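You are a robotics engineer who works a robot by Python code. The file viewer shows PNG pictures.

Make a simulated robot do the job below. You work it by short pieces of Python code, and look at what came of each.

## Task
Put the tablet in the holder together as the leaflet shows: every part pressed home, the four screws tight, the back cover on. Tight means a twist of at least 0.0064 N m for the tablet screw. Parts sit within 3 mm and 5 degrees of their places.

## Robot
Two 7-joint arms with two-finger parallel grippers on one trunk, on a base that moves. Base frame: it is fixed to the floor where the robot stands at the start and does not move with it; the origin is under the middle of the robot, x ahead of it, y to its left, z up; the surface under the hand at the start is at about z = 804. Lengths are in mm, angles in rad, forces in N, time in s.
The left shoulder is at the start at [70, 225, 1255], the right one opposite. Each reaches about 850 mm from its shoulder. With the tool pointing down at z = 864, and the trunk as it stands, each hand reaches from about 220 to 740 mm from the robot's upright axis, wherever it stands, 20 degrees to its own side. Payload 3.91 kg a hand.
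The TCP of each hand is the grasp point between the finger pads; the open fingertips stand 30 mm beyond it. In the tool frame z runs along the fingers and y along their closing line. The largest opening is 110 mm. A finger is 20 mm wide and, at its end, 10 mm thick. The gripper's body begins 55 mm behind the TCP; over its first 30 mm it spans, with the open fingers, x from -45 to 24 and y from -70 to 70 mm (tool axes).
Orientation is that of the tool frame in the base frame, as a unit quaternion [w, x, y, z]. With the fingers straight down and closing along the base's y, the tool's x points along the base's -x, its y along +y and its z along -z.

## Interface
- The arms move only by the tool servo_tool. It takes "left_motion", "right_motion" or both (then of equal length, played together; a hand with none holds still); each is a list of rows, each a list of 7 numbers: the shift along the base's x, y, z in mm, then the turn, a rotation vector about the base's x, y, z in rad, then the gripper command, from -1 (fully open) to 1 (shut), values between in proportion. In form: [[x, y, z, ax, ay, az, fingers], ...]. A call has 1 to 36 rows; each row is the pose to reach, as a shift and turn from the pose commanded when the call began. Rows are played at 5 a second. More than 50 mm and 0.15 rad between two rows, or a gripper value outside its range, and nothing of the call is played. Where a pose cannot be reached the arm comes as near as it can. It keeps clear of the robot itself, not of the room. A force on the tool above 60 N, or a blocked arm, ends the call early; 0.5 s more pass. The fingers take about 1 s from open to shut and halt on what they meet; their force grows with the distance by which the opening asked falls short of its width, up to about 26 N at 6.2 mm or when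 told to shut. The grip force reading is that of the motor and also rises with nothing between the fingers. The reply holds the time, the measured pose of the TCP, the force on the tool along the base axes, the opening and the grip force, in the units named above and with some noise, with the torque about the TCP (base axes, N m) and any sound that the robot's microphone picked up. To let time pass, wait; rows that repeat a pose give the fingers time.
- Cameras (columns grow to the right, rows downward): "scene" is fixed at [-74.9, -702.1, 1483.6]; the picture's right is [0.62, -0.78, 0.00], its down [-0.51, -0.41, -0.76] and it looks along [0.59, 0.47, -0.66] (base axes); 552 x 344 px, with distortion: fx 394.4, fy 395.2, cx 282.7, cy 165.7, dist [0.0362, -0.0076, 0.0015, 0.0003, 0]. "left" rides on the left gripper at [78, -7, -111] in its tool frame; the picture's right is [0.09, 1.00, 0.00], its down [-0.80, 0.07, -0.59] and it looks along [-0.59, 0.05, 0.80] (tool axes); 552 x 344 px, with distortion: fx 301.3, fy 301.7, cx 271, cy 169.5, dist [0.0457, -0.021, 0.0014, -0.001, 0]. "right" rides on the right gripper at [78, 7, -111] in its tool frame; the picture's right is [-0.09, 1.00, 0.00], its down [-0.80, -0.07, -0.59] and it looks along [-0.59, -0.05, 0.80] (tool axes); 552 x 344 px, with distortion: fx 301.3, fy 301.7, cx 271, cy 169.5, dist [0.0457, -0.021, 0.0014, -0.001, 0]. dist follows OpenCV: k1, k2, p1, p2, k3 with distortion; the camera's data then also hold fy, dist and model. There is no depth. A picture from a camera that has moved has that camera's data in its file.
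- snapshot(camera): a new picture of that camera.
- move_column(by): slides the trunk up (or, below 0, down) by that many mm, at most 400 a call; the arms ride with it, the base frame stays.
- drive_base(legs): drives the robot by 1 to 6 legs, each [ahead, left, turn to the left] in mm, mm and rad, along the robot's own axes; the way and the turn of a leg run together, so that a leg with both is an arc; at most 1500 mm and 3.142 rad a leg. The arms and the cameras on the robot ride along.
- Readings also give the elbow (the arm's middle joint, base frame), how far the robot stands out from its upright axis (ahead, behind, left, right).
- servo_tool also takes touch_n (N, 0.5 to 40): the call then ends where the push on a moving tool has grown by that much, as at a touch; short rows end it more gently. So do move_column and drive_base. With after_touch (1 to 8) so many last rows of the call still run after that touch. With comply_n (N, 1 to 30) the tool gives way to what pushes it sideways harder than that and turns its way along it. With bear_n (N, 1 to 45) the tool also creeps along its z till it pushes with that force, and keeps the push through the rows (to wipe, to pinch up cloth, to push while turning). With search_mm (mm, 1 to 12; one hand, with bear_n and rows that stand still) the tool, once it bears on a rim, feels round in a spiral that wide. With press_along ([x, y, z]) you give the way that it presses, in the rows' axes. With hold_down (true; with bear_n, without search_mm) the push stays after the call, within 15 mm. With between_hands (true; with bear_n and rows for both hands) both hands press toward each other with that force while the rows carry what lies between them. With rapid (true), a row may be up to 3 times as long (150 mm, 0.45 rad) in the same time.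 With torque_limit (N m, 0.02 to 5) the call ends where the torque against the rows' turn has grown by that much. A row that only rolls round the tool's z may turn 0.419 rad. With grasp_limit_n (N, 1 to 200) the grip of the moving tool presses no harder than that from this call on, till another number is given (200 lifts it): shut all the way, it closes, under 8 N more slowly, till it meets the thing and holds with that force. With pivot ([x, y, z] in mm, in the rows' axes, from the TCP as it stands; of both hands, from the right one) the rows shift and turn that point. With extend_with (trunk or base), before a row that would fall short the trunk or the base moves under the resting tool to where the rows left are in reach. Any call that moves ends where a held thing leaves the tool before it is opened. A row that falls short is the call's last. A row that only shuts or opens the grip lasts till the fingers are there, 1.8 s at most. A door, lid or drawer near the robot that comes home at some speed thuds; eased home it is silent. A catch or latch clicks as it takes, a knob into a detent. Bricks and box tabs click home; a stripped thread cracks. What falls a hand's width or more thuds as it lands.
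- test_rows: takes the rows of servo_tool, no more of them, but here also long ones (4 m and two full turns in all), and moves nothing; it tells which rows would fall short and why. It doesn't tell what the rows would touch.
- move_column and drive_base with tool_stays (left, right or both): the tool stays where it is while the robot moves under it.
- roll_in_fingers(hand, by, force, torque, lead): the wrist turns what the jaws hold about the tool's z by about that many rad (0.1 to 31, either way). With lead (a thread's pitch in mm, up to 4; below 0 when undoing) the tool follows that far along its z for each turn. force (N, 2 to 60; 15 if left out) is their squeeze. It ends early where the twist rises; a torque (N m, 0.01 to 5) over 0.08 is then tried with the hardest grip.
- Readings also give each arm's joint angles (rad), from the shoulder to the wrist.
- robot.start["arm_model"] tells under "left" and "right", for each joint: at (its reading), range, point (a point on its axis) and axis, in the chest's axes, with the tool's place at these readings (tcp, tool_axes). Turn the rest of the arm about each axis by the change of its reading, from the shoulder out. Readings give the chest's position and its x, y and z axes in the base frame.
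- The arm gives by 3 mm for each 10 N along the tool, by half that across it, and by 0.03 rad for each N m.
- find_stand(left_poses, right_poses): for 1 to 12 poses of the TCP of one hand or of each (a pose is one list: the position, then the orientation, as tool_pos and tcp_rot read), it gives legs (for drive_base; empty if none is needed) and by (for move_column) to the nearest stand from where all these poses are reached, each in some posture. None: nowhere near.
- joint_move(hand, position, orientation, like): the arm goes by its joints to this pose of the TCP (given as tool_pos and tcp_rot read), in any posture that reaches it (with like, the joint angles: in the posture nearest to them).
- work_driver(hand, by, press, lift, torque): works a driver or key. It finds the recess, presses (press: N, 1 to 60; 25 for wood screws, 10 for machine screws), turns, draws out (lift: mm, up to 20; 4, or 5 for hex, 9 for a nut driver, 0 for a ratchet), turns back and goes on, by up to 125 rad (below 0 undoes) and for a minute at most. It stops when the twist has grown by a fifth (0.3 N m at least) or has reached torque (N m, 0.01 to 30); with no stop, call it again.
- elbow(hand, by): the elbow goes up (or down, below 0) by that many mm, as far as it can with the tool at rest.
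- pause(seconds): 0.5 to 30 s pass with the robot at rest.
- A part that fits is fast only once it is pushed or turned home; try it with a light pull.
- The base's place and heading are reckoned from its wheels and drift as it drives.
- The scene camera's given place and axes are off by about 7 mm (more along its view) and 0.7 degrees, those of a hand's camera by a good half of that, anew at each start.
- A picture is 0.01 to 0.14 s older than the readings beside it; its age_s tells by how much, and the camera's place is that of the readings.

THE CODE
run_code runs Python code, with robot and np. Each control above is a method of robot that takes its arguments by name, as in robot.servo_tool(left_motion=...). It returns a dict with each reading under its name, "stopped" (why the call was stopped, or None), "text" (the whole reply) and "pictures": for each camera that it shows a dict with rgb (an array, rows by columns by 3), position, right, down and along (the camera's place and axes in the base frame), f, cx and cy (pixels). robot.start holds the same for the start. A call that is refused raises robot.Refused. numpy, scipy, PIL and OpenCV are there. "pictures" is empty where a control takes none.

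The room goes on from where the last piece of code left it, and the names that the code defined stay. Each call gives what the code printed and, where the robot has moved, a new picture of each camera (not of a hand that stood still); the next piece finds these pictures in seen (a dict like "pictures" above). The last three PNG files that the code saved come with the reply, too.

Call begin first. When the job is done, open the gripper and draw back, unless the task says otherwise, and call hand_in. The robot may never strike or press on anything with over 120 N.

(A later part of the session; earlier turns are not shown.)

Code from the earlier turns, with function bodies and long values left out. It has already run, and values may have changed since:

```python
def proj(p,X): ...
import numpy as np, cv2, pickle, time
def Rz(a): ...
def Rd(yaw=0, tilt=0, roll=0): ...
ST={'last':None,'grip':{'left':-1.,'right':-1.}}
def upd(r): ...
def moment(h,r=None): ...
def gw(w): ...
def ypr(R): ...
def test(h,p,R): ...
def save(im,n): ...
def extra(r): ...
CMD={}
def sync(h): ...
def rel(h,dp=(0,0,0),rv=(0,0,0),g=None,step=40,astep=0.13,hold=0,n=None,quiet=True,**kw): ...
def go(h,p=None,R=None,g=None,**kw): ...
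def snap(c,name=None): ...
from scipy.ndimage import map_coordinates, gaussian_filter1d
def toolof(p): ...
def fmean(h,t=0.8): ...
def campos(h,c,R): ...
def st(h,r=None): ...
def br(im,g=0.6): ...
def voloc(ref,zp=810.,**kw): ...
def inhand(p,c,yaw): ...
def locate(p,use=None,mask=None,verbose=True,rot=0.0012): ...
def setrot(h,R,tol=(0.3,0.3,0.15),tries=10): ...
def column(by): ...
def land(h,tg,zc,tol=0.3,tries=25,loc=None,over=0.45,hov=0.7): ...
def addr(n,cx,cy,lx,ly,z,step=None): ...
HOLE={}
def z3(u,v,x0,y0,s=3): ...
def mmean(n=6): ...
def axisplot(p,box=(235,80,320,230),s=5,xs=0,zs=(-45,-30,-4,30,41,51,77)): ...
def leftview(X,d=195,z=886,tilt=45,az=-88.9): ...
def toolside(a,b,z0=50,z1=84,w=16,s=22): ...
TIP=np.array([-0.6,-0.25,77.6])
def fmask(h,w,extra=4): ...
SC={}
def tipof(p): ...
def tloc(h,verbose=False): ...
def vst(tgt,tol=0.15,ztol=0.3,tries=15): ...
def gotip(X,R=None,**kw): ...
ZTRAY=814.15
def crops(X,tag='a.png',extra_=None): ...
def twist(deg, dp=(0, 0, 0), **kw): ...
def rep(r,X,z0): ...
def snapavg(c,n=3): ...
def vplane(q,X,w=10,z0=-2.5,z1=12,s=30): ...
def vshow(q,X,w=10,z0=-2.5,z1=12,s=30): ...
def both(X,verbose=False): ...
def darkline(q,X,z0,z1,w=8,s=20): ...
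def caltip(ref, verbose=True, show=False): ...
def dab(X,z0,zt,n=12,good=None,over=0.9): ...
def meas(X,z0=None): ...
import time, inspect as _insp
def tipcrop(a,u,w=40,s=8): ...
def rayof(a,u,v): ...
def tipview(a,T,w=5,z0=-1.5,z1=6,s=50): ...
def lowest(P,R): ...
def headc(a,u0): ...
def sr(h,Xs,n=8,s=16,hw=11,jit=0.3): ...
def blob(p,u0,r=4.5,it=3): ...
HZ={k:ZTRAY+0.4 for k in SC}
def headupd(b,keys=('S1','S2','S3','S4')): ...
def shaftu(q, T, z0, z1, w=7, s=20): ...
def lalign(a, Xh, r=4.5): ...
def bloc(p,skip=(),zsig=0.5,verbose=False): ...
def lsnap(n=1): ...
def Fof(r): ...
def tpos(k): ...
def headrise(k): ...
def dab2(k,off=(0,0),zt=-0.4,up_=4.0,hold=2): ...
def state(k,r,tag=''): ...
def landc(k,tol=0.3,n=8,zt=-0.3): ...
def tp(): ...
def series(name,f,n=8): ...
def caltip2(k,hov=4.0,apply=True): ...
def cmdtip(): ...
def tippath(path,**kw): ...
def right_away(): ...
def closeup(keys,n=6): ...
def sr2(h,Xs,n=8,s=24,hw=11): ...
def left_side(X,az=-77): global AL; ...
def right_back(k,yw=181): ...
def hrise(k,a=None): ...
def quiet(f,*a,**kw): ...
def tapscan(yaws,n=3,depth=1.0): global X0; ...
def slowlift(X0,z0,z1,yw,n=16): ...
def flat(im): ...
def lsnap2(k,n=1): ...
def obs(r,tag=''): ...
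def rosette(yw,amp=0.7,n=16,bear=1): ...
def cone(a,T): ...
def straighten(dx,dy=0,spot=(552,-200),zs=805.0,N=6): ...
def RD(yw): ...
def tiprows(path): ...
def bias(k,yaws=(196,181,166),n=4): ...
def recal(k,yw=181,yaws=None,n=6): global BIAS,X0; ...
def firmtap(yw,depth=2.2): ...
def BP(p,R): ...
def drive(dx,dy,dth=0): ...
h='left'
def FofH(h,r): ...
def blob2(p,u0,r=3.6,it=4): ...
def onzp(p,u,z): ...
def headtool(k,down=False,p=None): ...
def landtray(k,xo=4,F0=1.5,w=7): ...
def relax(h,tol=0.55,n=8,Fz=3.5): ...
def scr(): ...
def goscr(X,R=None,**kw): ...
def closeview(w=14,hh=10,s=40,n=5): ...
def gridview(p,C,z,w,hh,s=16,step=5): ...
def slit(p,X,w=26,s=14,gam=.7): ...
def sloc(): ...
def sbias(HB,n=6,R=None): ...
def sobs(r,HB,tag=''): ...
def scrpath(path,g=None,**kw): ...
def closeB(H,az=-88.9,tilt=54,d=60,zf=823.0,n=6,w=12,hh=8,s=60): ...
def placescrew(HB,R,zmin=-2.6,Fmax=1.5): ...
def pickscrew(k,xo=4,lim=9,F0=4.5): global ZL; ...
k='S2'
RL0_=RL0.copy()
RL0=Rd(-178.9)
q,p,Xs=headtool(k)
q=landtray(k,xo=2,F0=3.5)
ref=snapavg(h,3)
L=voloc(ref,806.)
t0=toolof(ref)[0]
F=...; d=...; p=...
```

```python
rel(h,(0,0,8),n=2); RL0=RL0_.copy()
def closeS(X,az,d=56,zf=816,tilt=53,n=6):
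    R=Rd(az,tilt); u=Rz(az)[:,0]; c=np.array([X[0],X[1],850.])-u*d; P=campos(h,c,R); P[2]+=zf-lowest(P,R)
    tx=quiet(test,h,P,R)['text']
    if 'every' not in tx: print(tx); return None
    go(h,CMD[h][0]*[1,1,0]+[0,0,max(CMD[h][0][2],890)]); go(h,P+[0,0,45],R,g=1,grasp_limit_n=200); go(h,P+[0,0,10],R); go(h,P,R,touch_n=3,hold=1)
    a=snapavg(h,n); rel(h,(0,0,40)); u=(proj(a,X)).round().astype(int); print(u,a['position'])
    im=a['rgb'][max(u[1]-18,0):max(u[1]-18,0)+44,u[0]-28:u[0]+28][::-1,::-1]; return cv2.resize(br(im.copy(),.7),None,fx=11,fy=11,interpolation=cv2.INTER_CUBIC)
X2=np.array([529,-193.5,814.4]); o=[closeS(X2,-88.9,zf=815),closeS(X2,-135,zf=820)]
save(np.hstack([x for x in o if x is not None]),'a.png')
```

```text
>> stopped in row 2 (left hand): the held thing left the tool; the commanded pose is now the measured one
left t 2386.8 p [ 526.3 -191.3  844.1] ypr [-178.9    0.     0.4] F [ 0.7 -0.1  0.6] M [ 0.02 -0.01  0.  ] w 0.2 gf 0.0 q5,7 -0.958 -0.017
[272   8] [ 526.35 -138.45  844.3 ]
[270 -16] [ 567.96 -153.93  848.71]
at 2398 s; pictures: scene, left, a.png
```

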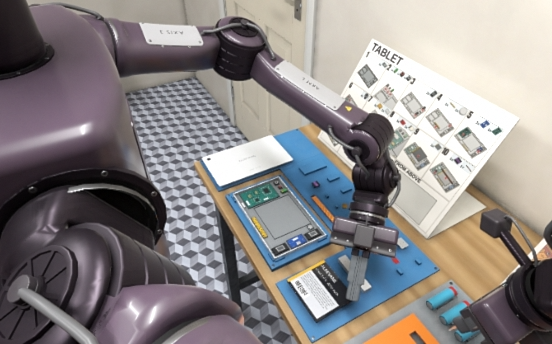

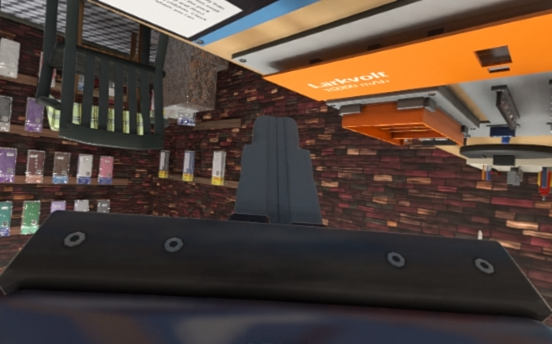

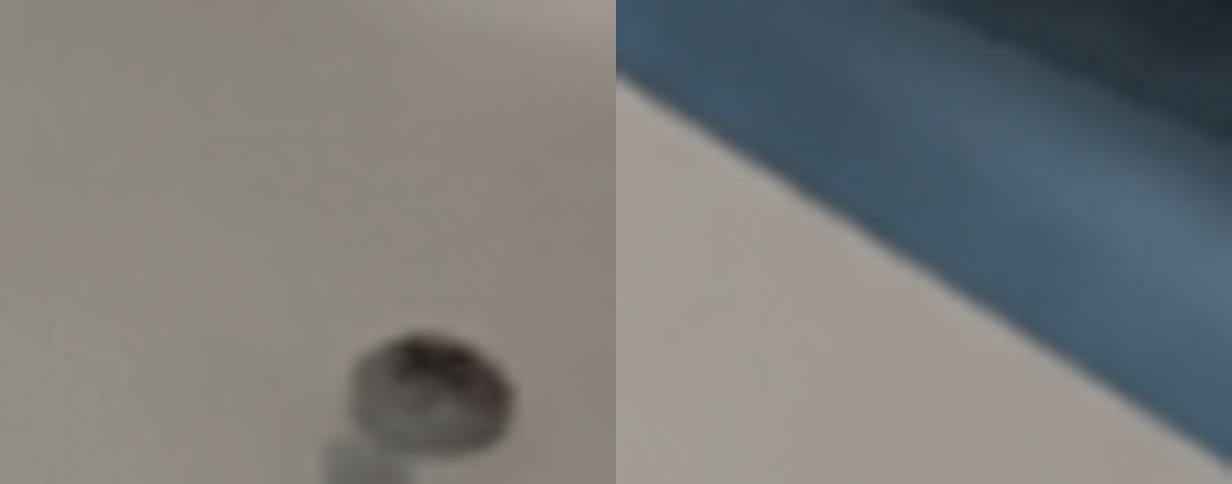

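```python
RL0=Rd(-178.9); SC['S2'][:2]=[528.3,-192.8]
go(h,(526,-193,890),RL0,g=gw(8),grasp_limit_n=200); go(h,(526,-193,848),RL0,hold=1); setrot(h,RL0,tol=(0.25,0.25,1))
q,p,Xs=headtool(k); SC[k][:2]=Xs[:2]; print(q,Xs)
ZL=843.5; q=landtray(k,xo=2,F0=2,w=8)
r=rel(h,(0,1.8,0),n=3,hold=1); r=rel(h,(0,0,-3.0),n=3,hold=2)
ref=snapavg(h,3); L=voloc(ref,806.); t0=toolof(ref)[0]; ims=[]
def headw(p):
    t,R=toolof(p); u,m=blob2(p,proj(p,np.r_[HW[:2],t[2]-29.6])); return onzp(p,u,t[2]-29.6),R.T@(onzp(p,u,t[2]-29.6)-t)
HW=t0+toolof(ref)[1]@np.r_[q[0],q[1]-1.8,29.6]; HW,_=headw(ref); H0=HW.copy()
for i in range(9):
    F=fmean(h,1.0); p,t=quiet(L,h); r=ST['last']; d=t-t0; HW,qq=headw(p); print('  ',i,'d',d,'F',F,'w',r['left_grip_width'],'gf',r['left_grip_force'],'head',(HW-H0)[:2],qq[:2]); ims.append(slit(p,H0,w=12,s=8,gam=1))
    if (HW-H0)[1]>0.8 or (HW-H0)[0]>0.6 or abs(F[1])>16 or d[2]>0.3: break
    rel(h,(F[0]*0.1,0.7,0.15*(F[2]-12)),hold=1)
save(np.hstack(ims),'a.png')
```

```text
rot err [-0.18  0.09  0.01] tries 3
[ 1.84 -0.48 34.  ] [ 527.28 -192.61  814.55]
  landed [ 2.59 -0.16] [-1.43 -0.4   3.43] 842.3
   0 d [ 0.   -0.    0.01] F [-0.32 -1.25  9.51] w 8.4 gf 0.4 head [-0.01 -0.01] [1.73 1.4 ]
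   1 d [ 0.02  0.02 -0.01] F [-1.3  -2.33 11.79] w 8.4 gf 0.5 head [-0.05  0.01] [1.68 1.39]
   2 d [-0.04  0.19  0.09] F [ 0.72 -3.46 11.06] w 8.3 gf 0.1 head [-0.03  0.1 ] [1.72 1.4 ]
   3 d [-0.03  0.69  0.09] F [-0.31 -4.27 10.78] w 7.2 gf 0.1 head [-0.12  0.18] [1.63 1.81]
   4 d [-0.05  0.79  0.12] F [-0.11 -4.87 10.63] w 7.1 gf 0.0 head [0.84 1.66] [2.62 0.41]
at 2415 s; pictures: scene, left, a.png
```

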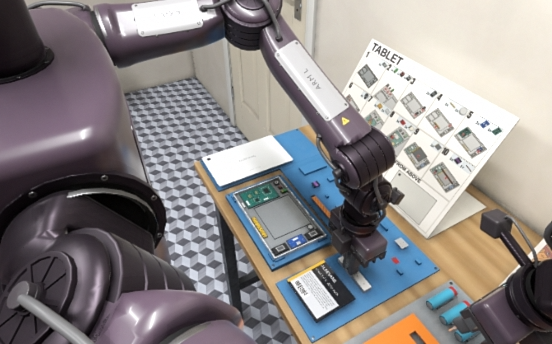

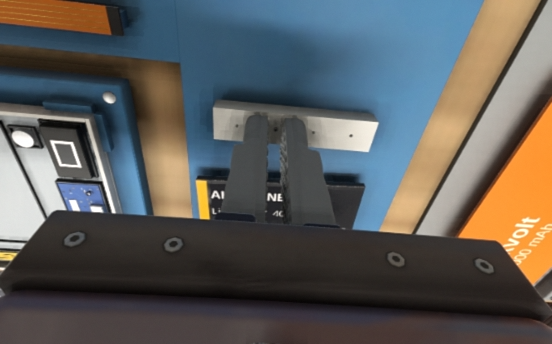

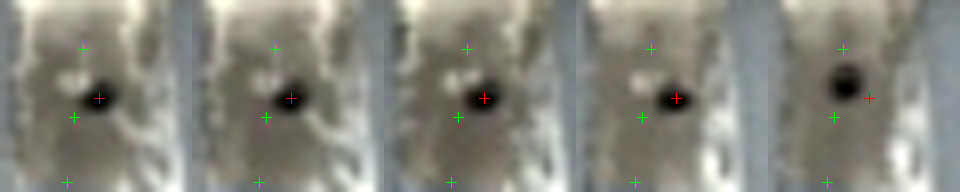

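```python
rel(h,(0,-1.6,0),n=2,hold=1); rel(h,(0,0,12),n=4); RL0=RL0_.copy()
SC['S2'][:2]=[529.7,-192.2]
q=pickscrew(k,xo=4,lim=9); print(q)
if q is not None:
    go(h,(520,-150,885),RL0,step=30); go(h,(490,0,862),RL0,hold=1,step=30); p=locate(snapavg(h,6),verbose=False); t,R=toolof(p); i1=slit(p,t+R@[4,0,29.6],w=12,s=22,gam=1)
    B='B3'; HB=np.r_[HOLE[B][:2],818.1]
    go(h,(432.4,76,860),RL0,hold=1,step=30); p=locate(snapavg(h,5),verbose=True); i2=slit(p,HB,w=12,s=22,gam=1); save(np.hstack([i1,i2]),'a.png')
```

```text
rot err [ 0.07 -0.22 -0.07] tries 2
  landed [3.95 0.15] [0.26 0.12 3.66] 842.15
left t 2426.9 p [ 529.1 -196.6  844.9] ypr [-88.9  -0.1   0.1] F [0.2 0.8 6.1] M [ 0.05 -0.03  0.01] w 0.0 gf 20.3 q5,7 -1.19 1.386
   0 d [-0.01 -0.    0.  ] F [0.78 0.39 5.68] w 0.0 gf 20.2
None
at 2428 s; pictures: scene, left
```

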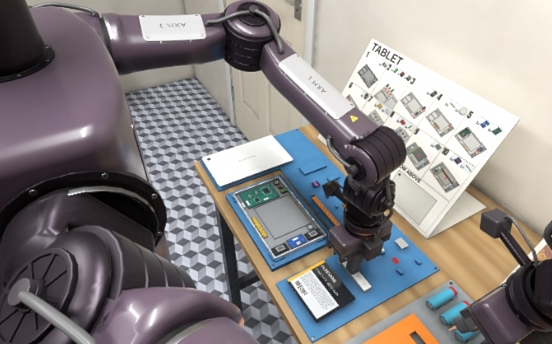

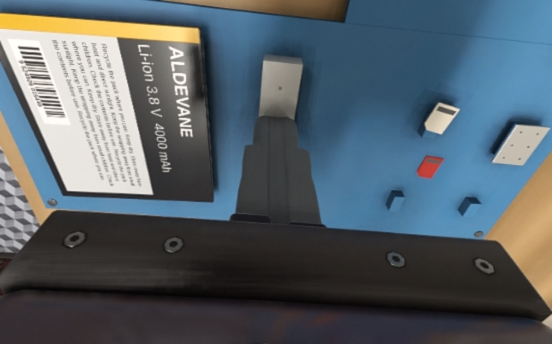

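```python
rel(h,(0,0,8),n=2); go(h,(528,-212,862),RL0,g=gw(7),grasp_limit_n=200,hold=3); p=snapavg(h,4); save(slit(p,SC[k],w=14,s=20,gam=1),'a.png'); u,m=blob2(p,proj(p,SC[k])); print(onzp(p,u,814.5),m)
```

```text
[ 527.83 -192.1   814.5 ] 8.040449438202247
at 2430 s; pictures: scene, left, a.png
```

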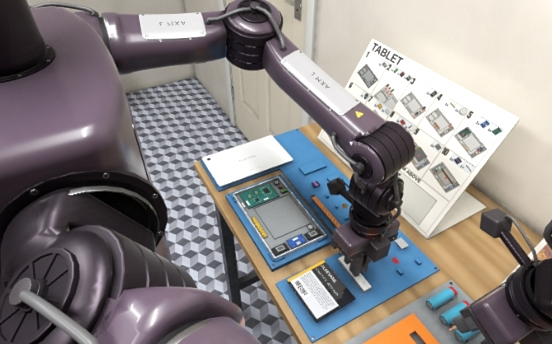

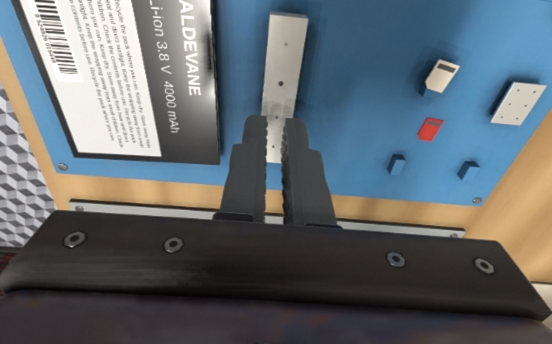

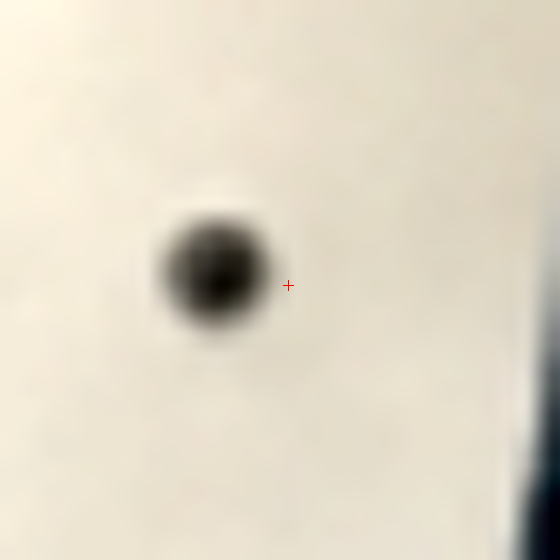

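```python
SC['S2'][:2]=[528.8,-192.2]
for tr in range(2):
    q=pickscrew(k,xo=4,lim=8,F0=5); print(q)
    if q is not None: break
    rel(h,(0,0,3)); rel(h,(0,0,6))
if q is not None:
    go(h,(520,-150,885),RL0,step=30); go(h,(490,0,862),RL0,hold=1,step=30); p=locate(snapavg(h,6),verbose=False); t,R=toolof(p); i1=slit(p,t+R@[4,0,29.6],w=12,s=22,gam=1)
    B='B3'; HB=np.r_[HOLE[B][:2],818.1]
    go(h,(432.4,76,860),RL0,hold=1,step=30); p=locate(snapavg(h,5),verbose=True); i2=slit(p,HB,w=12,s=22,gam=1); save(np.hstack([i1,i2]),'a.png')
```

```text
rot err [ 0.07 -0.06 -0.01] tries 0
  landed [3.72 0.57] [-1.22  1.06  3.34] 842.0
  landed [3.91 0.48] [-0.6   0.81  4.58] 842.0
  landed [3.82 0.21] [ 0.6  -0.52  3.51] 842.0
left t 2439.6 p [ 527.1 -194.7  844.9] ypr [-88.9   0.1  -0.1] F [0.6 0.8 5.9] M [ 0.04 -0.   -0.01] w 0.4 gf 1.1 q5,7 -1.185 1.395
   0 d [ 0.01  0.   -0.  ] F [-0.37  0.24  5.76] w 0.4 gf 1.8
None
  rot err [ 0.06 -0.07  0.06] tries 0
  landed [4.23 0.08] [-0.02  0.71  4.59] 842.0
left t 2448.4 p [ 529.1 -196.7  844.2] ypr [-89.    0.1   0.1] F [1.4 0.5 4.5] M [ 0.03 -0.02  0.02] w 2.4 gf 8.8 q5,7 -1.196 1.386
   0 d [-0.04 -0.01 -0.  ] F [1.   0.8  4.54] w 2.4 gf 8.7
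   1 d [-0.19  0.37  0.  ] F [ 0.26 -0.91  2.34] w 2.4 gf 8.9
   2 d [-0.24  0.56  0.01] F [ 0.12 -1.22  2.31] w 2.4 gf 9.4
   3 d [-0.62  0.59  0.23] F [ 1.02 -0.13 -0.37] w 2.4 gf 8.8
   4 d [-0.39 -0.04  0.45] F [ 0.28 -0.07 -0.17] w 2.4 gf 9.3
   5 d [-0.5   0.84  1.73] F [ 0.09  0.2  -0.15] w 2.4 gf 8.3
   6 d [-0.27  0.24  1.91] F [ 0.06  0.26 -0.14] w 2.4 gf 9.2
   7 d [-0.25  0.26  1.91] F [ 0.03  0.1  -0.19] w 2.4 gf 8.5
   8 d [-0.18  0.55  3.32] F [-0.08  0.1  -0.27] w 2.4 gf 9.1
   9 d [ 0.02 -0.02  4.53] F [0.   0.28 0.22] w 2.4 gf 8.8
left t 2465.2 p [ 528.  -196.4  872.8] ypr [-89.    0.   -0.2] F [-0.4 -0.2 -0.1] M [ 0.02 -0.02  0.02] w 2.4 gf 9.0 q5,7 -1.23 1.415
[ 4.23  0.08 29.59]
  locate nx,ny 66 27 med 0.05 e [-0.35 -1.13  0.06] [-0.03  0.02  0.09] tcp [432.14  74.12 860.9 ] vs cmd [-0.26 -1.88  0.9 ]
at 2469 s; pictures: scene, left, a.png
```

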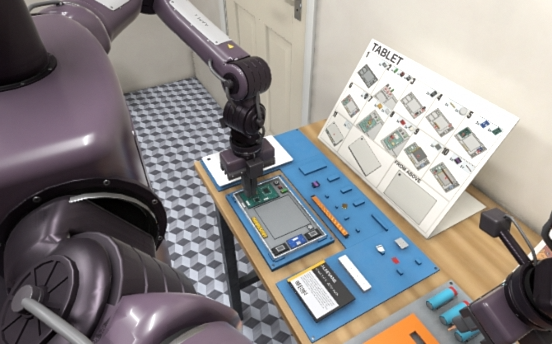

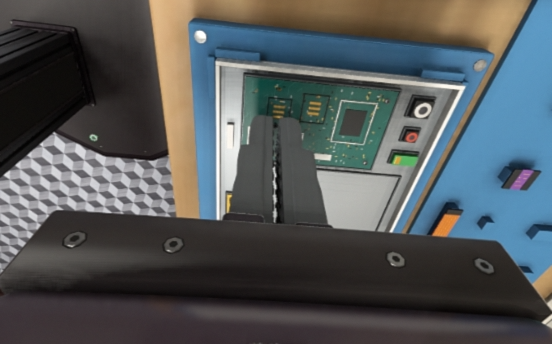

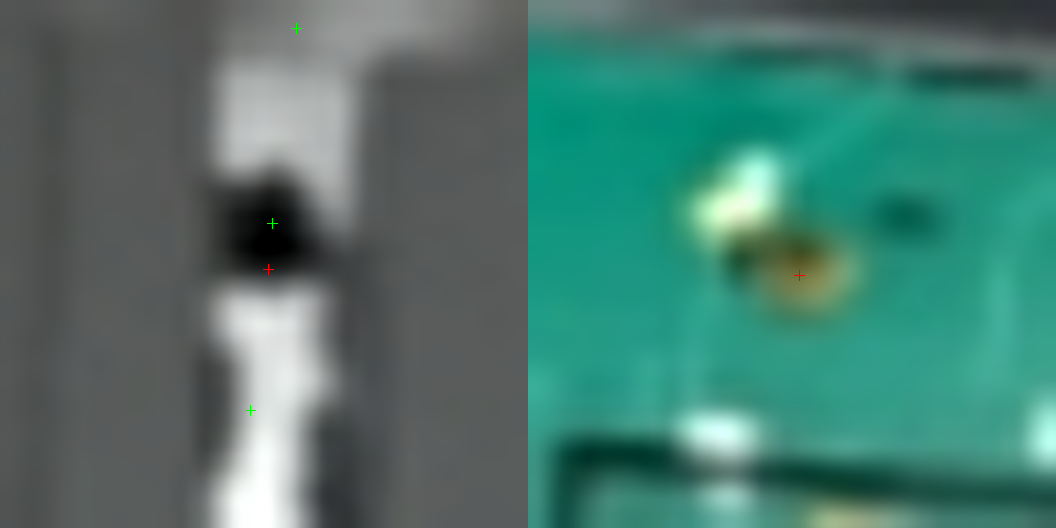

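```python
SCW=np.array([4.4,0,33.]); ok=placescrew(HB,RL0,zmin=-2.0); print(ok,fmean(h,1))
if ok:
    r=rel(h,(0,0,0),g=gw(5.5),hold=4,grasp_limit_n=200); extra(r); d,F,p=sobs(r,HB,'open')
    rel(h,(0,0,8),n=2); go(h,(432,74,862),RL0,hold=1); p=locate(snapavg(h,5),verbose=False); i2=slit(p,HB,w=16,s=18,gam=1)
    a=closeB(HB,d=63); save(vshow(a,HB,w=14,z0=-3,z1=5,s=50),'b.png'); save(i2,'a.png')
```

```text
bias [ 0.   -2.33  0.61] [0.23 1.04 0.21]
  z -0.7 d  0.44 -0.21 -0.60 r 0.49 F [-0.  -0.3 -0. ] w 2.4 9.5
  z -1.3 d  0.19 -0.15 -1.25 r 0.24 F [-0.2 -0.2  0.8] w 2.4 8.8
  z -2.0 d  0.17 -0.14 -1.60 r 0.22 F [-0.4 -0.2  0.6] w 2.4 9.6
  z -2.0 d  0.17 -0.14 -1.60 r 0.22 F [-0.3 -0.4  0.5] w 2.4 9.2
True [-0.31 -0.06  0.3 ]
  open d  0.81  4.07 -2.10 r 4.15 F [-0.1  0.2  0.5] w 6.4 0.2
  cam [431.4  154.79 848.68] elev 26.4
at 2488 s; pictures: scene, left, b.png, a.png
```

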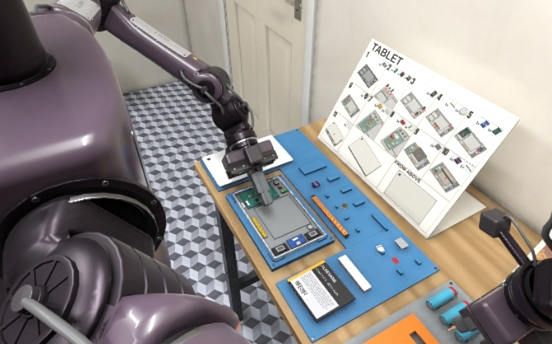

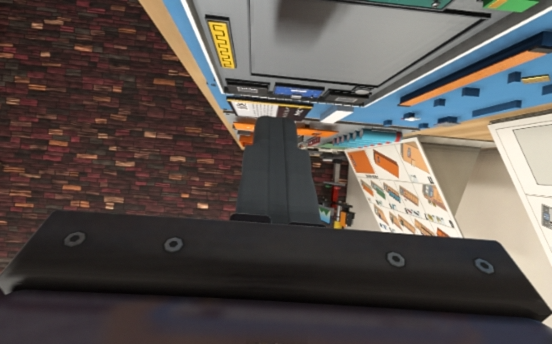

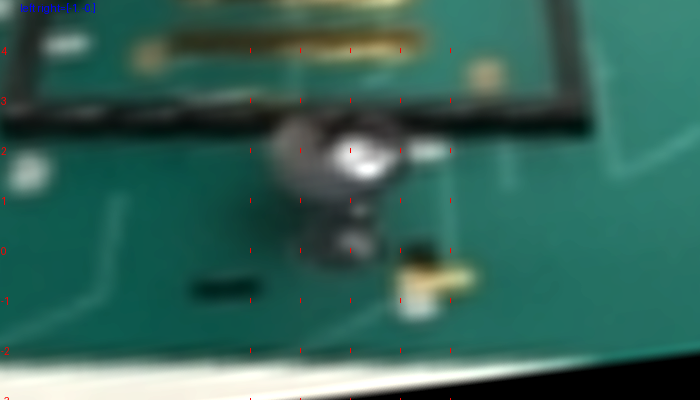

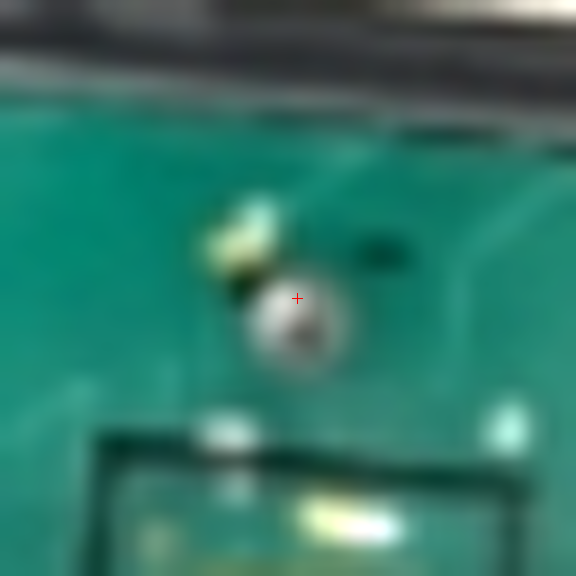

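```python
for i,kk in enumerate(('S1','S2','S3','S4')): SC[kk]=np.array([529.36+0.41*i,-172.2-20*i,ZTRAY]); HZ[kk]=ZTRAY
k='S2'; LREF=['S1','S3']
go(h,CMD[h][0]+[0,0,30]); go(h,(500,-60,930),Rd(-77,47),g=-1)
def lalign(a,Xh,r=4.5):
    u0=proj(a,Xh); u,m=blob(a,u0,r=r); q=dict(a); dep=(Xh-a['position'])@a['along']
    if u is None: return q
    q['position']=a['position']-(np.array(a['right'])*(u[0]-u0[0])+np.array(a['down'])*(u[1]-u0[1]))*dep/a['f']; return q
left_side(SC[k])
go('right',(540,-380,1000),Rd(181)); h='right'
gotip(np.r_[SC[k][:2],ZTRAY+60],Rd(181)); gotip(np.r_[SC[k][:2],ZTRAY+10],RD(181),hold=1); setrot('right',RD(181))
b=bloc(snapavg('right'),verbose=True); headupd(b); print(SC)
caltip2(k); caltip2(k); caltip2(k); st('right')
save(crops(np.r_[SC[k][:2],ZTRAY+3]),'b.png')
```

```text
locate nx,ny 19 0 med 0.018 e [1.65 0.79 1.08] [ 0.01 -0.01 -0.02] tcp [ 527.38 -138.9   863.69] vs cmd [ 0.85 -0.31  0.3 ]
  rot err [0.24 0.06 0.08] tries 2
  bloc n 4 shift [ 0.11 -0.24  0.13] res px [-0.22  0.08  0.17 -0.14  0.29 -0.   -0.24  0.06]
{'S1': array([ 529.4 , -172.36,  814.15]), 'S2': array([ 529.67, -192.06,  814.15]), 'S3': array([ 530.2 , -212.  ,  814.15]), 'S4': array([ 530.62, -232.37,  814.15])}
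  right -0.23 15 left 0.83 21 TIP [-4.59  0.03] head [ 529.67 -192.06]
  right 0.12 12 left -2.4 11 TIP [-2.15 -0.04] head [ 529.67 -192.06]
  right -0.08 17 left 1.35 22 TIP [-3.52  0.01] head [ 529.67 -192.06]
right t 2503.7 p [ 527.3 -191.6  892.8] ypr [-178.9   -3.8    0.3] F [-1.2 -0.3 -0.3] M [0.02 0.03 0.01] w 11.1 gf 26.1 q5,7 -1.129 -0.182
at 2504 s; pictures: scene, right, left, b.png
```

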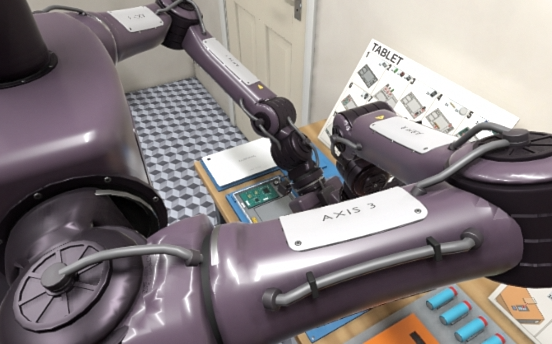

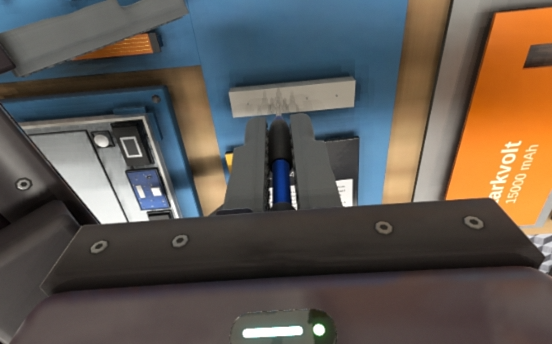

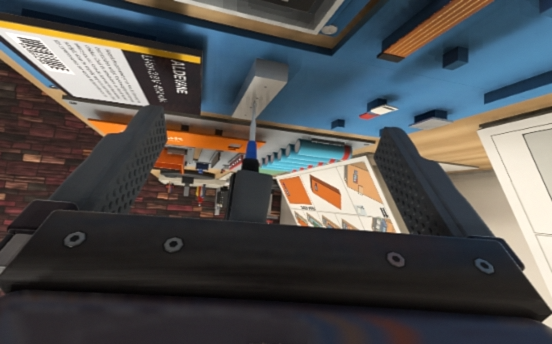

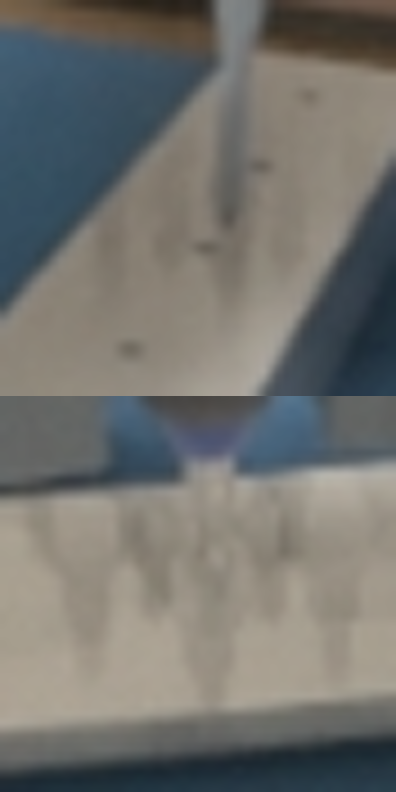

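```python
TIP[:2]=[-3.75,-0.18]
def shaftc(q,T,z0,z1,w=9,s=20):
    im,ex=vplane(q,T,w,z0,z1,s); im=im.astype(float); g=(im[...,0]-0.55*im[...,2]).mean(0); u=(np.arange(len(g))+.5)/s-w/2
    i=gaussian_filter1d(g,8)[30:-30].argmax()+30; lo,hi=max(i-44,0),min(i+44,len(g)-1)
    bg=np.interp(np.arange(len(g)),[lo,hi],[g[lo],g[hi]]); d=(g-bg)[lo:hi]; wgt=np.clip((d-0.2*d.max())/(0.4*d.max()),0,1)
    return (u[lo:hi]*wgt).sum()/wgt.sum(),d.max(),ex
def caltip3(P=(556,-150,811.),yaws=(111,151,191,231,271),show=True):
    A=[];Bv=[];ims=[]
    gotip(np.array(P)+[0,0,15],RD(yaws[0]))
    for yw in yaws:
        gotip(np.array(P),RD(yw),hold=1); b=quiet(locate,snapavg('right',2),verbose=False); a=quiet(locate,snapavg('left',3),verbose=False); T=tipof(b); R=toolof(b)[1]
        ul,dl,exl=shaftc(a,T,1.2,4.0); ur,dr,exr=shaftc(b,T,2,7)
        print('  yaw',yw,'left %.2f (%d) right %.2f (%d)'%(ul,dl,ur,dr),'T-cmd',T-cmdtip()); A.append([*(R.T@exl)[:2],1]); Bv.append(ul); A.append([*(0.7*R.T@exr)[:2],0]); Bv.append(0.7*ur); ims.append(vshow(a,T,w=8,z0=-3,z1=8,s=24))
    x,res,_,_=np.linalg.lstsq(np.array(A),np.array(Bv),rcond=None); print('  dTIP',x[:2],'left offset',x[2],'res',np.array(A)@x-Bv); TIP[:2]+=x[:2]; print('  TIP',TIP)
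    if show: save(np.hstack(ims),'a.png')
    rel('right',(0,0,20))
rel('right',(0,0,25))
P,R=leftview(np.array([556,-150,811]),d=190,z=886,tilt=45,az=-80); go('left',P+[0,0,15],R); go('left',P,R,touch_n=4,hold=1)
caltip3()
```

```text
yaw 111 left 0.23 (37) right 0.85 (2) T-cmd [ 0.22  0.72 -0.48]
  yaw 151 left 0.60 (40) right 1.03 (0) T-cmd [-0.1   0.17  0.36]
  yaw 191 left 0.97 (28) right 0.55 (4) T-cmd [ 1.28  0.3  -0.07]
  yaw 231 left 0.76 (37) right -0.09 (12) T-cmd [1.2  0.56 0.36]
  yaw 271 left 0.12 (33) right -0.07 (22) T-cmd [ 0.82  0.78 -0.39]
  dTIP [-0.92 -0.23] left offset 0.0021130452959737408 res [-0.28 -0.44 -0.02 -0.58 -0.04 -0.23  0.09  0.21  0.25  0.19]
  TIP [-4.67 -0.41 74.65]
at 2518 s; pictures: scene, right, left, a.png
```

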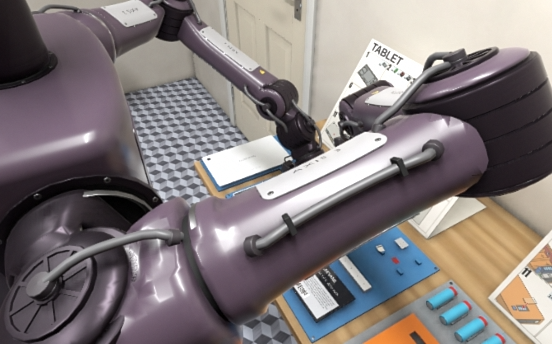

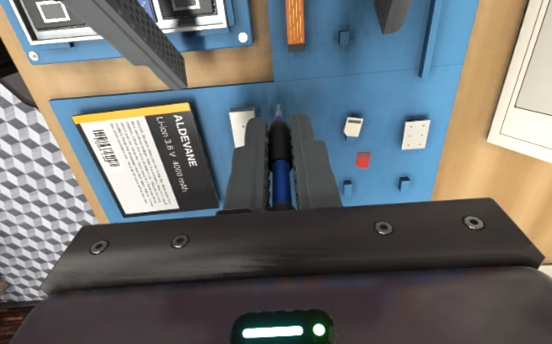

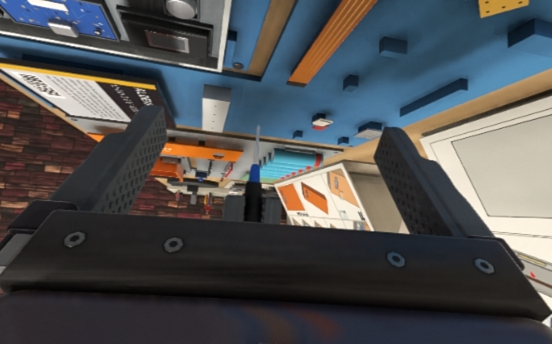

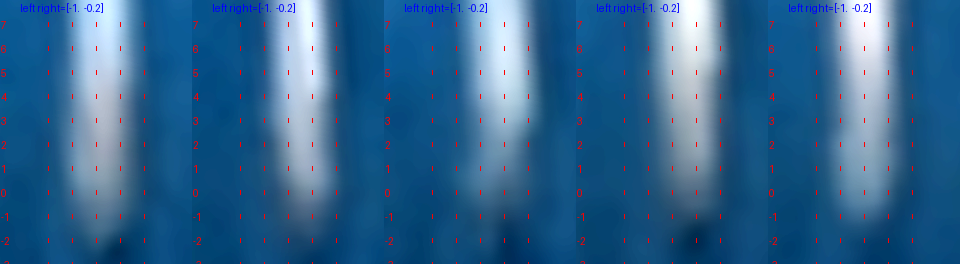

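```python
TIP[:2]=[-4.7,-0.15]
def calz(P=(533,-182),zs=None,n=3):
    zs=ZTRAY if zs is None else zs; D=[]
    gotip(np.r_[P,zs+12],RD(231)); gotip(np.r_[P,zs+4],RD(231),hold=1); z=zs+4
    for i in range(14):
        z-=0.7; r=gotip(np.r_[P,z],hold=2); F=Fof(r)
        if F[2]>1.0:
            T=tipof(quiet(locate,snapavg('right',2),verbose=False)); D.append(T[2]-zs); print('  ',T,F)
            if len(D)>=2: break
    rel('right',(0,0,12)); TIP[2]+=np.mean(D); print('  TIP',TIP)
calz()
def caltip3(P=(556,-150,811.),yaws=(111,151,191,231,271),show=True):
    A=[];Bv=[];ims=[]
    gotip(cmdtip()*[1,1,0]+[0,0,832]); gotip(np.array(P)+[0,0,20],RD(yaws[0]))
    for yw in yaws:
        gotip(np.array(P),RD(yw),hold=1); b=quiet(locate,snapavg('right',2),verbose=False); a=quiet(locate,snapavg('left',3),verbose=False); T=tipof(b); R=toolof(b)[1]
        ul,dl,exl=shaftc(a,T,1.0,4.0); ur,dr,exr=shaftc(b,T,2,7)
        print('  yaw',yw,'left %.2f (%d) right %.2f (%d)'%(ul,dl,ur,dr),'T-cmd',T-cmdtip()); A.append([*(R.T@exl)[:2],1]); Bv.append(ul)
        if dr>11: A.append([*(0.7*R.T@exr)[:2],0]); Bv.append(0.7*ur)
        ims.append(vshow(a,T,w=8,z0=-3,z1=8,s=24))
    x,res,_,_=np.linalg.lstsq(np.array(A),np.array(Bv),rcond=None); print('  dTIP',x[:2],'left offset',x[2],'res',np.array(A)@x-Bv); TIP[:2]+=x[:2]; print('  TIP',TIP)
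    if show: save(np.hstack(ims),'a.png')
    rel('right',(0,0,20))
caltip3()
```

```text
[ 533.85 -181.49  815.43] [0.39 0.05 1.11]
   [ 533.82 -181.47  815.35] [0.95 0.13 1.18]
  TIP [-4.7  -0.15 75.89]
  yaw 111 left -0.02 (17) right 0.31 (5) T-cmd [-0.41 -0.02 -0.52]
  yaw 151 left -0.44 (39) right 0.97 (1) T-cmd [ 0.6   0.31 -0.62]
  yaw 191 left 0.34 (48) right 0.50 (2) T-cmd [0.89 0.21 0.67]
  yaw 231 left 0.08 (46) right 0.06 (13) T-cmd [1.15 0.46 1.12]
  yaw 271 left 0.03 (26) right 0.03 (17) T-cmd [ 0.55  0.69 -0.73]
  dTIP [-0.12 -0.12] left offset -0.07485614803666638 res [-0.15  0.39 -0.29  0.01  0.03  0.03  0.05]
  TIP [-4.82 -0.27 75.89]
at 2537 s; pictures: scene, a.png
```

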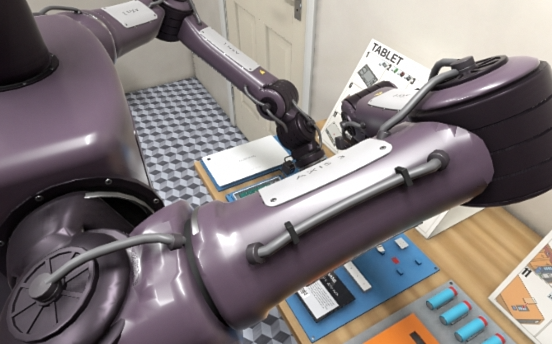

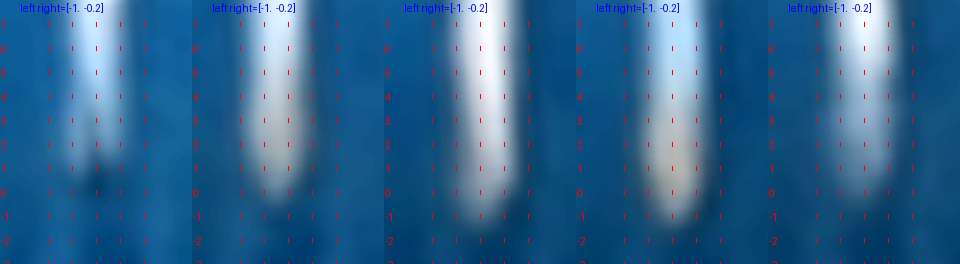

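```python
TIP[:2]=[-4.8,-0.2]
B='B4'; HB=np.r_[HOLE[B][:2],818.1]; ZH=820.2
P,R=leftview(HB,d=180,z=880,tilt=48,az=-80); go('left',P+[0,0,20],R); go('left',P,R,touch_n=4,hold=1); print(lowest(P,R))
gotip(np.r_[HB[:2],840],RD(181)); ims=[]
for yw in (181,271,91):
    gotip(np.r_[HB[:2],ZH+2.0],RD(yw),hold=1); b=locate(snapavg('right',2),verbose=True); a=locate(snapavg('left',4),verbose=True); T=tipof(b); print(yw,T-np.r_[HB[:2],ZH]); ims+= [vshow(a,np.r_[T[:2],818.1],w=8,z0=-2,z1=12,s=24),vshow(b,np.r_[T[:2],818.1],w=8,z0=-2,z1=12,s=24)]
save(np.hstack(ims),'a.png')
```

```text
838.1864230330285
  locate nx,ny 88 61 med 0.052 e [ 0.51 -0.18 -0.31] [-0.   -0.02 -0.1 ] tcp [477.73 -90.57 897.74] vs cmd [ 0.46 -0.32 -0.49]
  locate nx,ny 78 22 med 0.062 e [ 1.51 -0.58  0.88] [-0.09 -0.09  0.07] tcp [480.13 -42.57 866.4 ] vs cmd [ 0.79 -0.79  0.71]
181 [ 0.52 -0.38  1.52]
  locate nx,ny 48 60 med 0.045 e [ 0.11 -0.92 -0.43] [-0.02 -0.01 -0.08] tcp [478.81 -91.82 898.1 ] vs cmd [-0.01  0.05 -0.13]
  locate nx,ny 74 27 med 0.066 e [ 1.44 -0.63  0.88] [-0.1  -0.12  0.05] tcp [480.02 -42.53 866.32] vs cmd [ 0.67 -0.75  0.63]
271 [0.32 0.08 1.87]
  locate nx,ny 41 19 med 0.06 e [1.82 0.64 0.13] [ 0.01 -0.02 -0.03] tcp [479.62 -88.6  898.06] vs cmd [ 0.72  0.1  -0.17]
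  locate nx,ny 78 22 med 0.077 e [ 1.44 -0.53  0.86] [-0.09 -0.09  0.07] tcp [480.08 -42.39 866.05] vs cmd [ 0.74 -0.62  0.36]
91 [ 0.07 -0.36  1.84]
at 2552 s; pictures: scene, right, left, a.png
```

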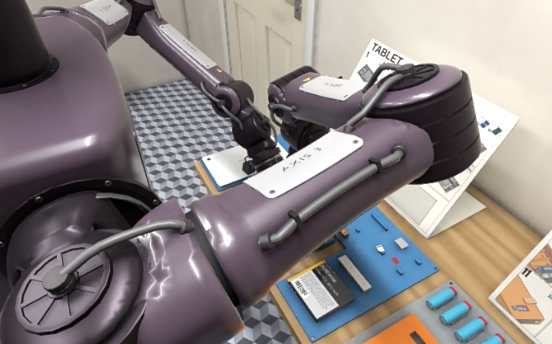

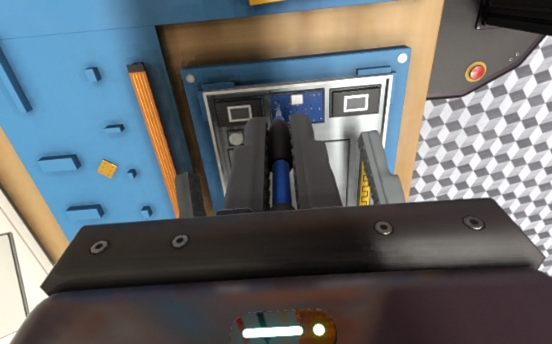

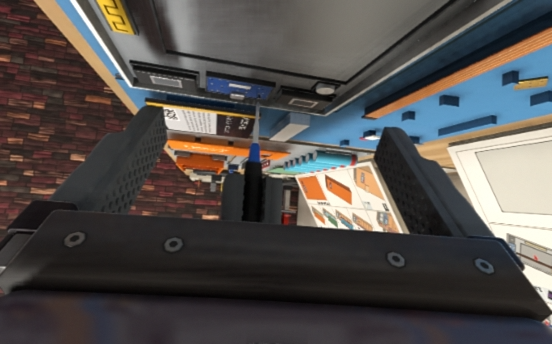

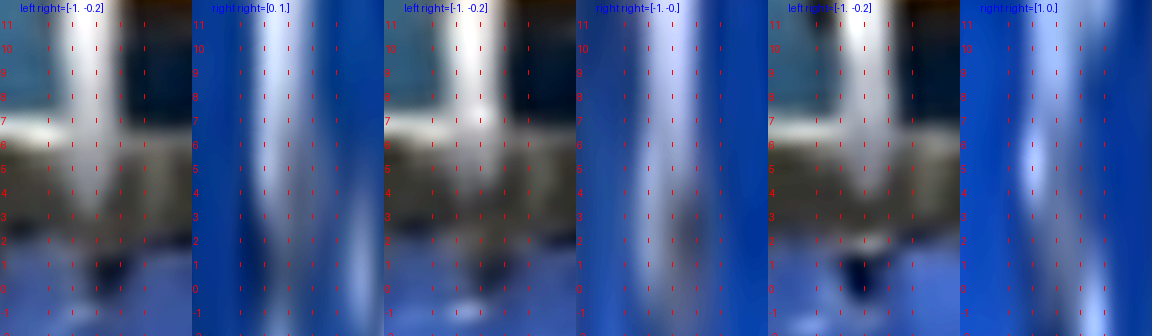

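```python
def tl(): return tipof(quiet(locate,snap('right'),verbose=False))
def biasB(HB,zh,yaws=(61,101,141,181,221,261,291),n=2):
    E=[]
    for yw in yaws:
        for i in range(n):
            gotip(np.r_[HB[:2],zh+2.5+i%2],RD(yw),hold=1); E.append(tl()-cmdtip())
    E=np.array(E); m=np.median(E,0); ok=np.abs(E-m).max(1)<1.2; print('  bias',E[ok].mean(0),E[ok].std(0),ok.sum()); print(E.reshape(len(yaws),n,3).mean(1).T); return E[ok].mean(0)
BIAS=biasB(HB,ZH); X0=np.r_[HB[:2],ZH]-BIAS
def obsB(r,tag=''):
    T=tl(); t=T-np.r_[HB[:2],ZH]; F=Fof(r); print('  %s t %5.2f %5.2f %5.2f r %.2f F'%(tag,*t,np.hypot(*t[:2])),F.round(1),'M',moment('right',r).round(2),'chest',r['chest position'][2]); return t,F
def stroke(y0,y1,depth,step=8.0,**kw):
    gotip(X0+[0,0,2.5],RD(y0),hold=1)
    n=int(np.ceil(abs(y0-y1)/step)); ys=np.linspace(y0,y1,n+1)[1:]; zs=[1.2,0.2,-0.4*depth]+[-depth]*(n-3)
    path=[(X0+[0,0,z],y) for z,y in zip(zs,ys)]; path+=[path[-1]]*2
    r=tippath(path,**kw); return obsB(r,'stroke')
t,F=stroke(291,111,0.9)
a=locate(snapavg('left',4),verbose=False); save(vshow(a,HB,w=10,z0=-2,z1=12,s=30),'a.png')
```

```text
bias [ 0.34 -0.5  -0.33] [0.28 0.25 0.46] 14
[[ 0.48  0.39 -0.06  0.26  0.64  0.19  0.47]
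 [-0.43 -0.52 -0.73 -0.44 -0.27 -0.32 -0.76]
 [-0.49 -0.37 -0.29  0.02  0.03 -0.97 -0.21]]
  stroke t -0.38 -0.45  0.03 r 0.59 F [-1.4  0.3  3. ] M [0.01 0.07 0.02] chest 1217.0
at 2573 s; pictures: scene, right, a.png
```

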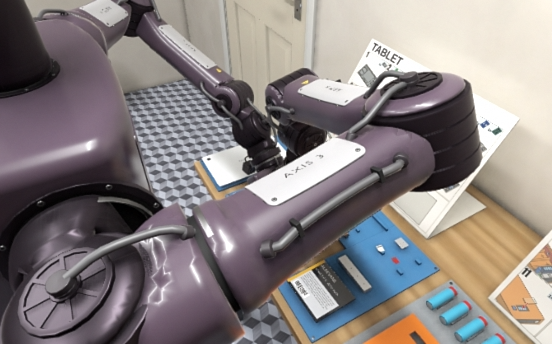

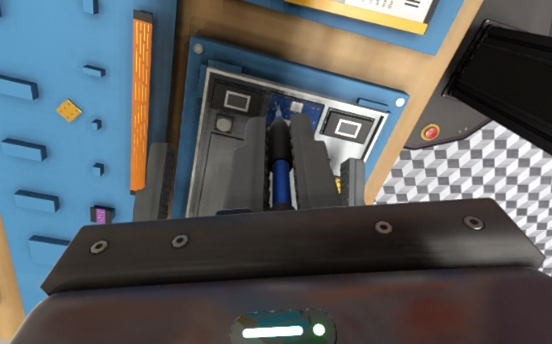

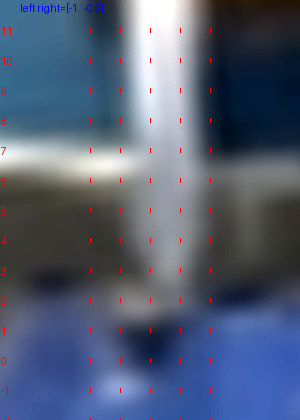

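```python
for i in range(4):
    rel('right',(0,0,3.4),n=2)
    t,F=stroke(291,61,0.9); X0=X0-np.r_[0.2*t[:2],0.12*(3-F[2])]
    if np.hypot(*t[:2])>1.3: break
a=locate(snapavg('left',4),verbose=False); i1=vshow(a,HB,w=10,z0=-2,z1=12,s=30)
rel('right',(0,0,6),n=2,hold=1); a=locate(snapavg('left',4),verbose=False); save(np.hstack([i1,vshow(a,HB,w=10,z0=-2,z1=12,s=30)]),'a.png')
```

```text
stroke t -0.43 -0.77 -0.12 r 0.88 F [ 0.4 -0.5  2.6] M [-0.1  -0.04  0.01] chest 1217.4
   >> right hand out of reach, approached as far as the arm can: row 9 (row 9: joint 5, 7 at its end (1 is at the shoulder); short by 1.0 mm and 0.052 rad)
Traceback (most recent call last):
  File "code202", line 3, in <module>
    t,F=stroke(291,61,0.9); X0=X0-np.r_[0.2*t[:2],0.12*(3-F[2])]
        ~~~~~~^^^^^^^^^^^^
  File "code201", line 12, in stroke
    gotip(X0+[0,0,2.5],RD(y0),hold=1)
    ~~~~~^^^^^^^^^^^^^^^^^^^^^^^^^^^^
  File "code101", line 17, in gotip
    return go('right',np.array(X,float)-R@TIP,R,**kw)
RuntimeError: out of reach
at 2589 s; pictures: scene, right
```

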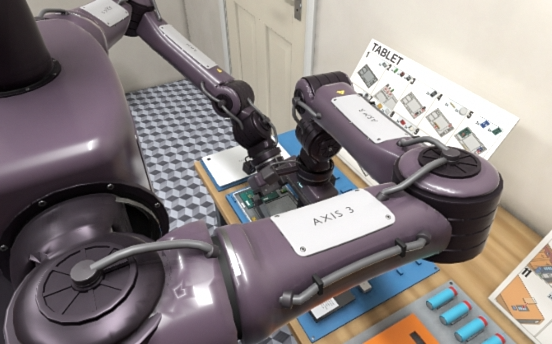

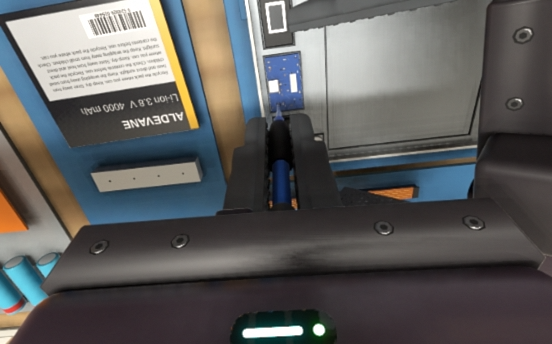

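```python
sync('right'); rel('right',(0,0,5)); st('right')
def curyaw():
    y=ypr(CMD['right'][1])[0]; return y if y>-40 else y+360
def turnto(T,yw,step=8.3):
    y0=curyaw(); n=max(int(np.ceil(abs(yw-y0)/step)),1); T0=cmdtip(); T=np.array(T,float); m=min(n,3)
    path=[(T0+(T-T0)*min((i+1)/m,1),y0+(yw-y0)*(i+1)/n) for i in range(n)]
    for j in range(0,len(path),35): r=tippath(path[j:j+35])
    return r
gotip(cmdtip(),RD(curyaw()+3)); turnto(np.r_[HB[:2],ZH+6],181)
BIAS=biasB(HB,ZH,yaws=(71,111,151,191,231,281)); X0=np.r_[HB[:2],ZH]-BIAS
def stroke(y0,y1,depth,step=8.0,**kw):
    turnto(X0+[0,0,2.5],y0)
    n=int(np.ceil(abs(y0-y1)/step)); ys=np.linspace(y0,y1,n+1)[1:]; zs=[1.2,0.2,-0.4*depth]+[-depth]*(n-3)
    path=[(X0+[0,0,z],y) for z,y in zip(zs,ys)]; path+=[path[-1]]*2
    r=tippath(path,**kw); return obsB(r,'stroke')
for i in range(4):
    t,F=stroke(291,71,0.9); X0=X0-np.r_[0.2*t[:2],0.12*(3-F[2])]
    if i==3 or np.hypot(*t[:2])>1.3: a=locate(snapavg('left',4),verbose=False); i1=vshow(a,HB,w=10,z0=-2,z1=12,s=30)
    rel('right',(0,0,3.4),n=2)
    if np.hypot(*t[:2])>1.3: break
rel('right',(0,0,3),n=2,hold=1); a=locate(snapavg('left',4),verbose=False); save(np.hstack([i1,vshow(a,HB,w=10,z0=-2,z1=12,s=30)]),'a.png')
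```

```text
right t 2589.4 p [479.2 -89.9 903.3] ypr [-0.6 -5.1  0.4] F [0.3 0.5 0.5] M [-0.03 -0.    0.01] w 11.1 gf 26.0 q5,7 -1.422 3.04
  bias [ 1.1  -0.56  0.63] [0.32 0.24 0.48] 12
[[ 1.08  0.88  1.12  1.04  1.25  1.23]
 [-0.38 -0.5  -0.67 -0.7  -0.75 -0.35]
 [-0.01  0.25  1.01  0.61  1.16  0.77]]
  stroke t  0.09  0.34 -0.21 r 0.35 F [-0.8 -0.1  2.3] M [0.03 0.03 0.02] chest 1219.1
  stroke t -0.01  0.17 -0.43 r 0.17 F [-0.2 -0.3  2.8] M [-0.07 -0.02  0.01] chest 1219.5
  stroke t -0.16 -0.21 -0.50 r 0.26 F [-0.2 -0.2  2.1] M [ 0.01  0.07 -0.02] chest 1217.5
  stroke t -0.26  0.29 -0.61 r 0.39 F [-0.4 -0.2  2.3] M [-0.01  0.02 -0.03] chest 1218.5
at 2656 s; pictures: scene, right, a.png
```

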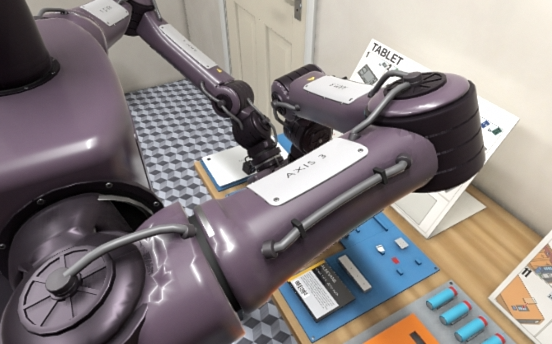

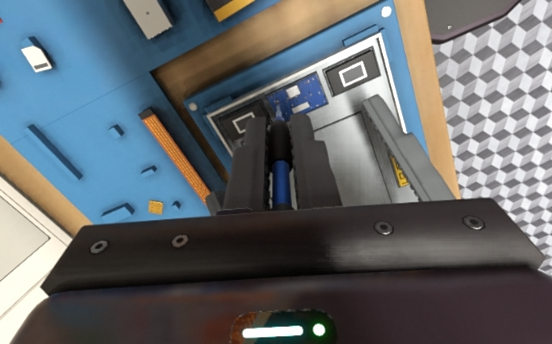

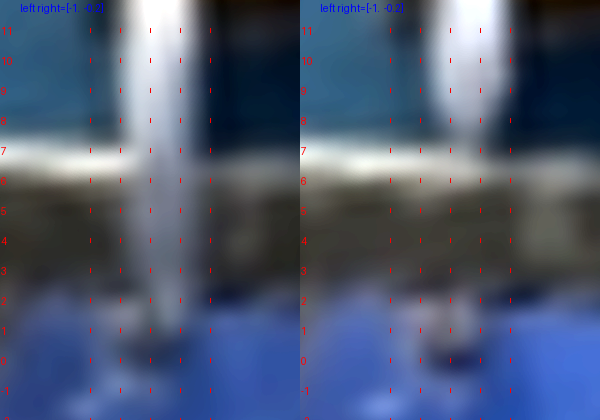

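```python
def mzavg(n=60,hh='right'):
    M=[];Fs=[]
    for i in range(n):
        r=robot.pause(seconds=0.5); M.append(moment(hh,r)); Fs.append(FofH(hh,r))
    upd(r); M=np.array(M); F=np.mean(Fs,0); Mm=M.mean(0); off=CMD['right'][1]@TIP; mz=Mm[2]-(off[0]*F[1]-off[1]*F[0])
    print('   M',Mm.round(4).tolist(),'sd',M.std(0).round(3).tolist(),'F',F,'Mz at tip %.4f +- %.4f'%(mz,M[:,2].std()/n**.5),'first/last third %.4f %.4f'%(M[:n//3,2].mean(),M[-n//3:,2].mean())); return mz
t0_=time.time(); mzavg(90); print(time.time()-t0_); print(ST['last']['right_moment'])
t,F=stroke(291,71,0.9,torque_limit=0.02); mzavg(90)
rel('right',(0,0,3.4),n=2)
```

```text
M [-0.0004, -0.0004, 0.0018] sd [0.019, 0.021, 0.02] F [-0.03 -0.   -0.21] Mz at tip 0.0494 +- 0.0021 first/last third -0.0020 0.0057
61.57598638534546
[-0.02, 0.01, 0.0]
  stroke t  0.33 -0.01 -0.74 r 0.33 F [-0.6 -0.3  3. ] M [-0.06 -0.03 -0.01] chest 1216.8
   M [-0.0091, 0.0045, 0.0014] sd [0.024, 0.022, 0.022] F [-0.02 -0.08  2.05] Mz at tip -0.0220 +- 0.0023 first/last third 0.0057 -0.0040
at 2761 s; pictures: scene
```

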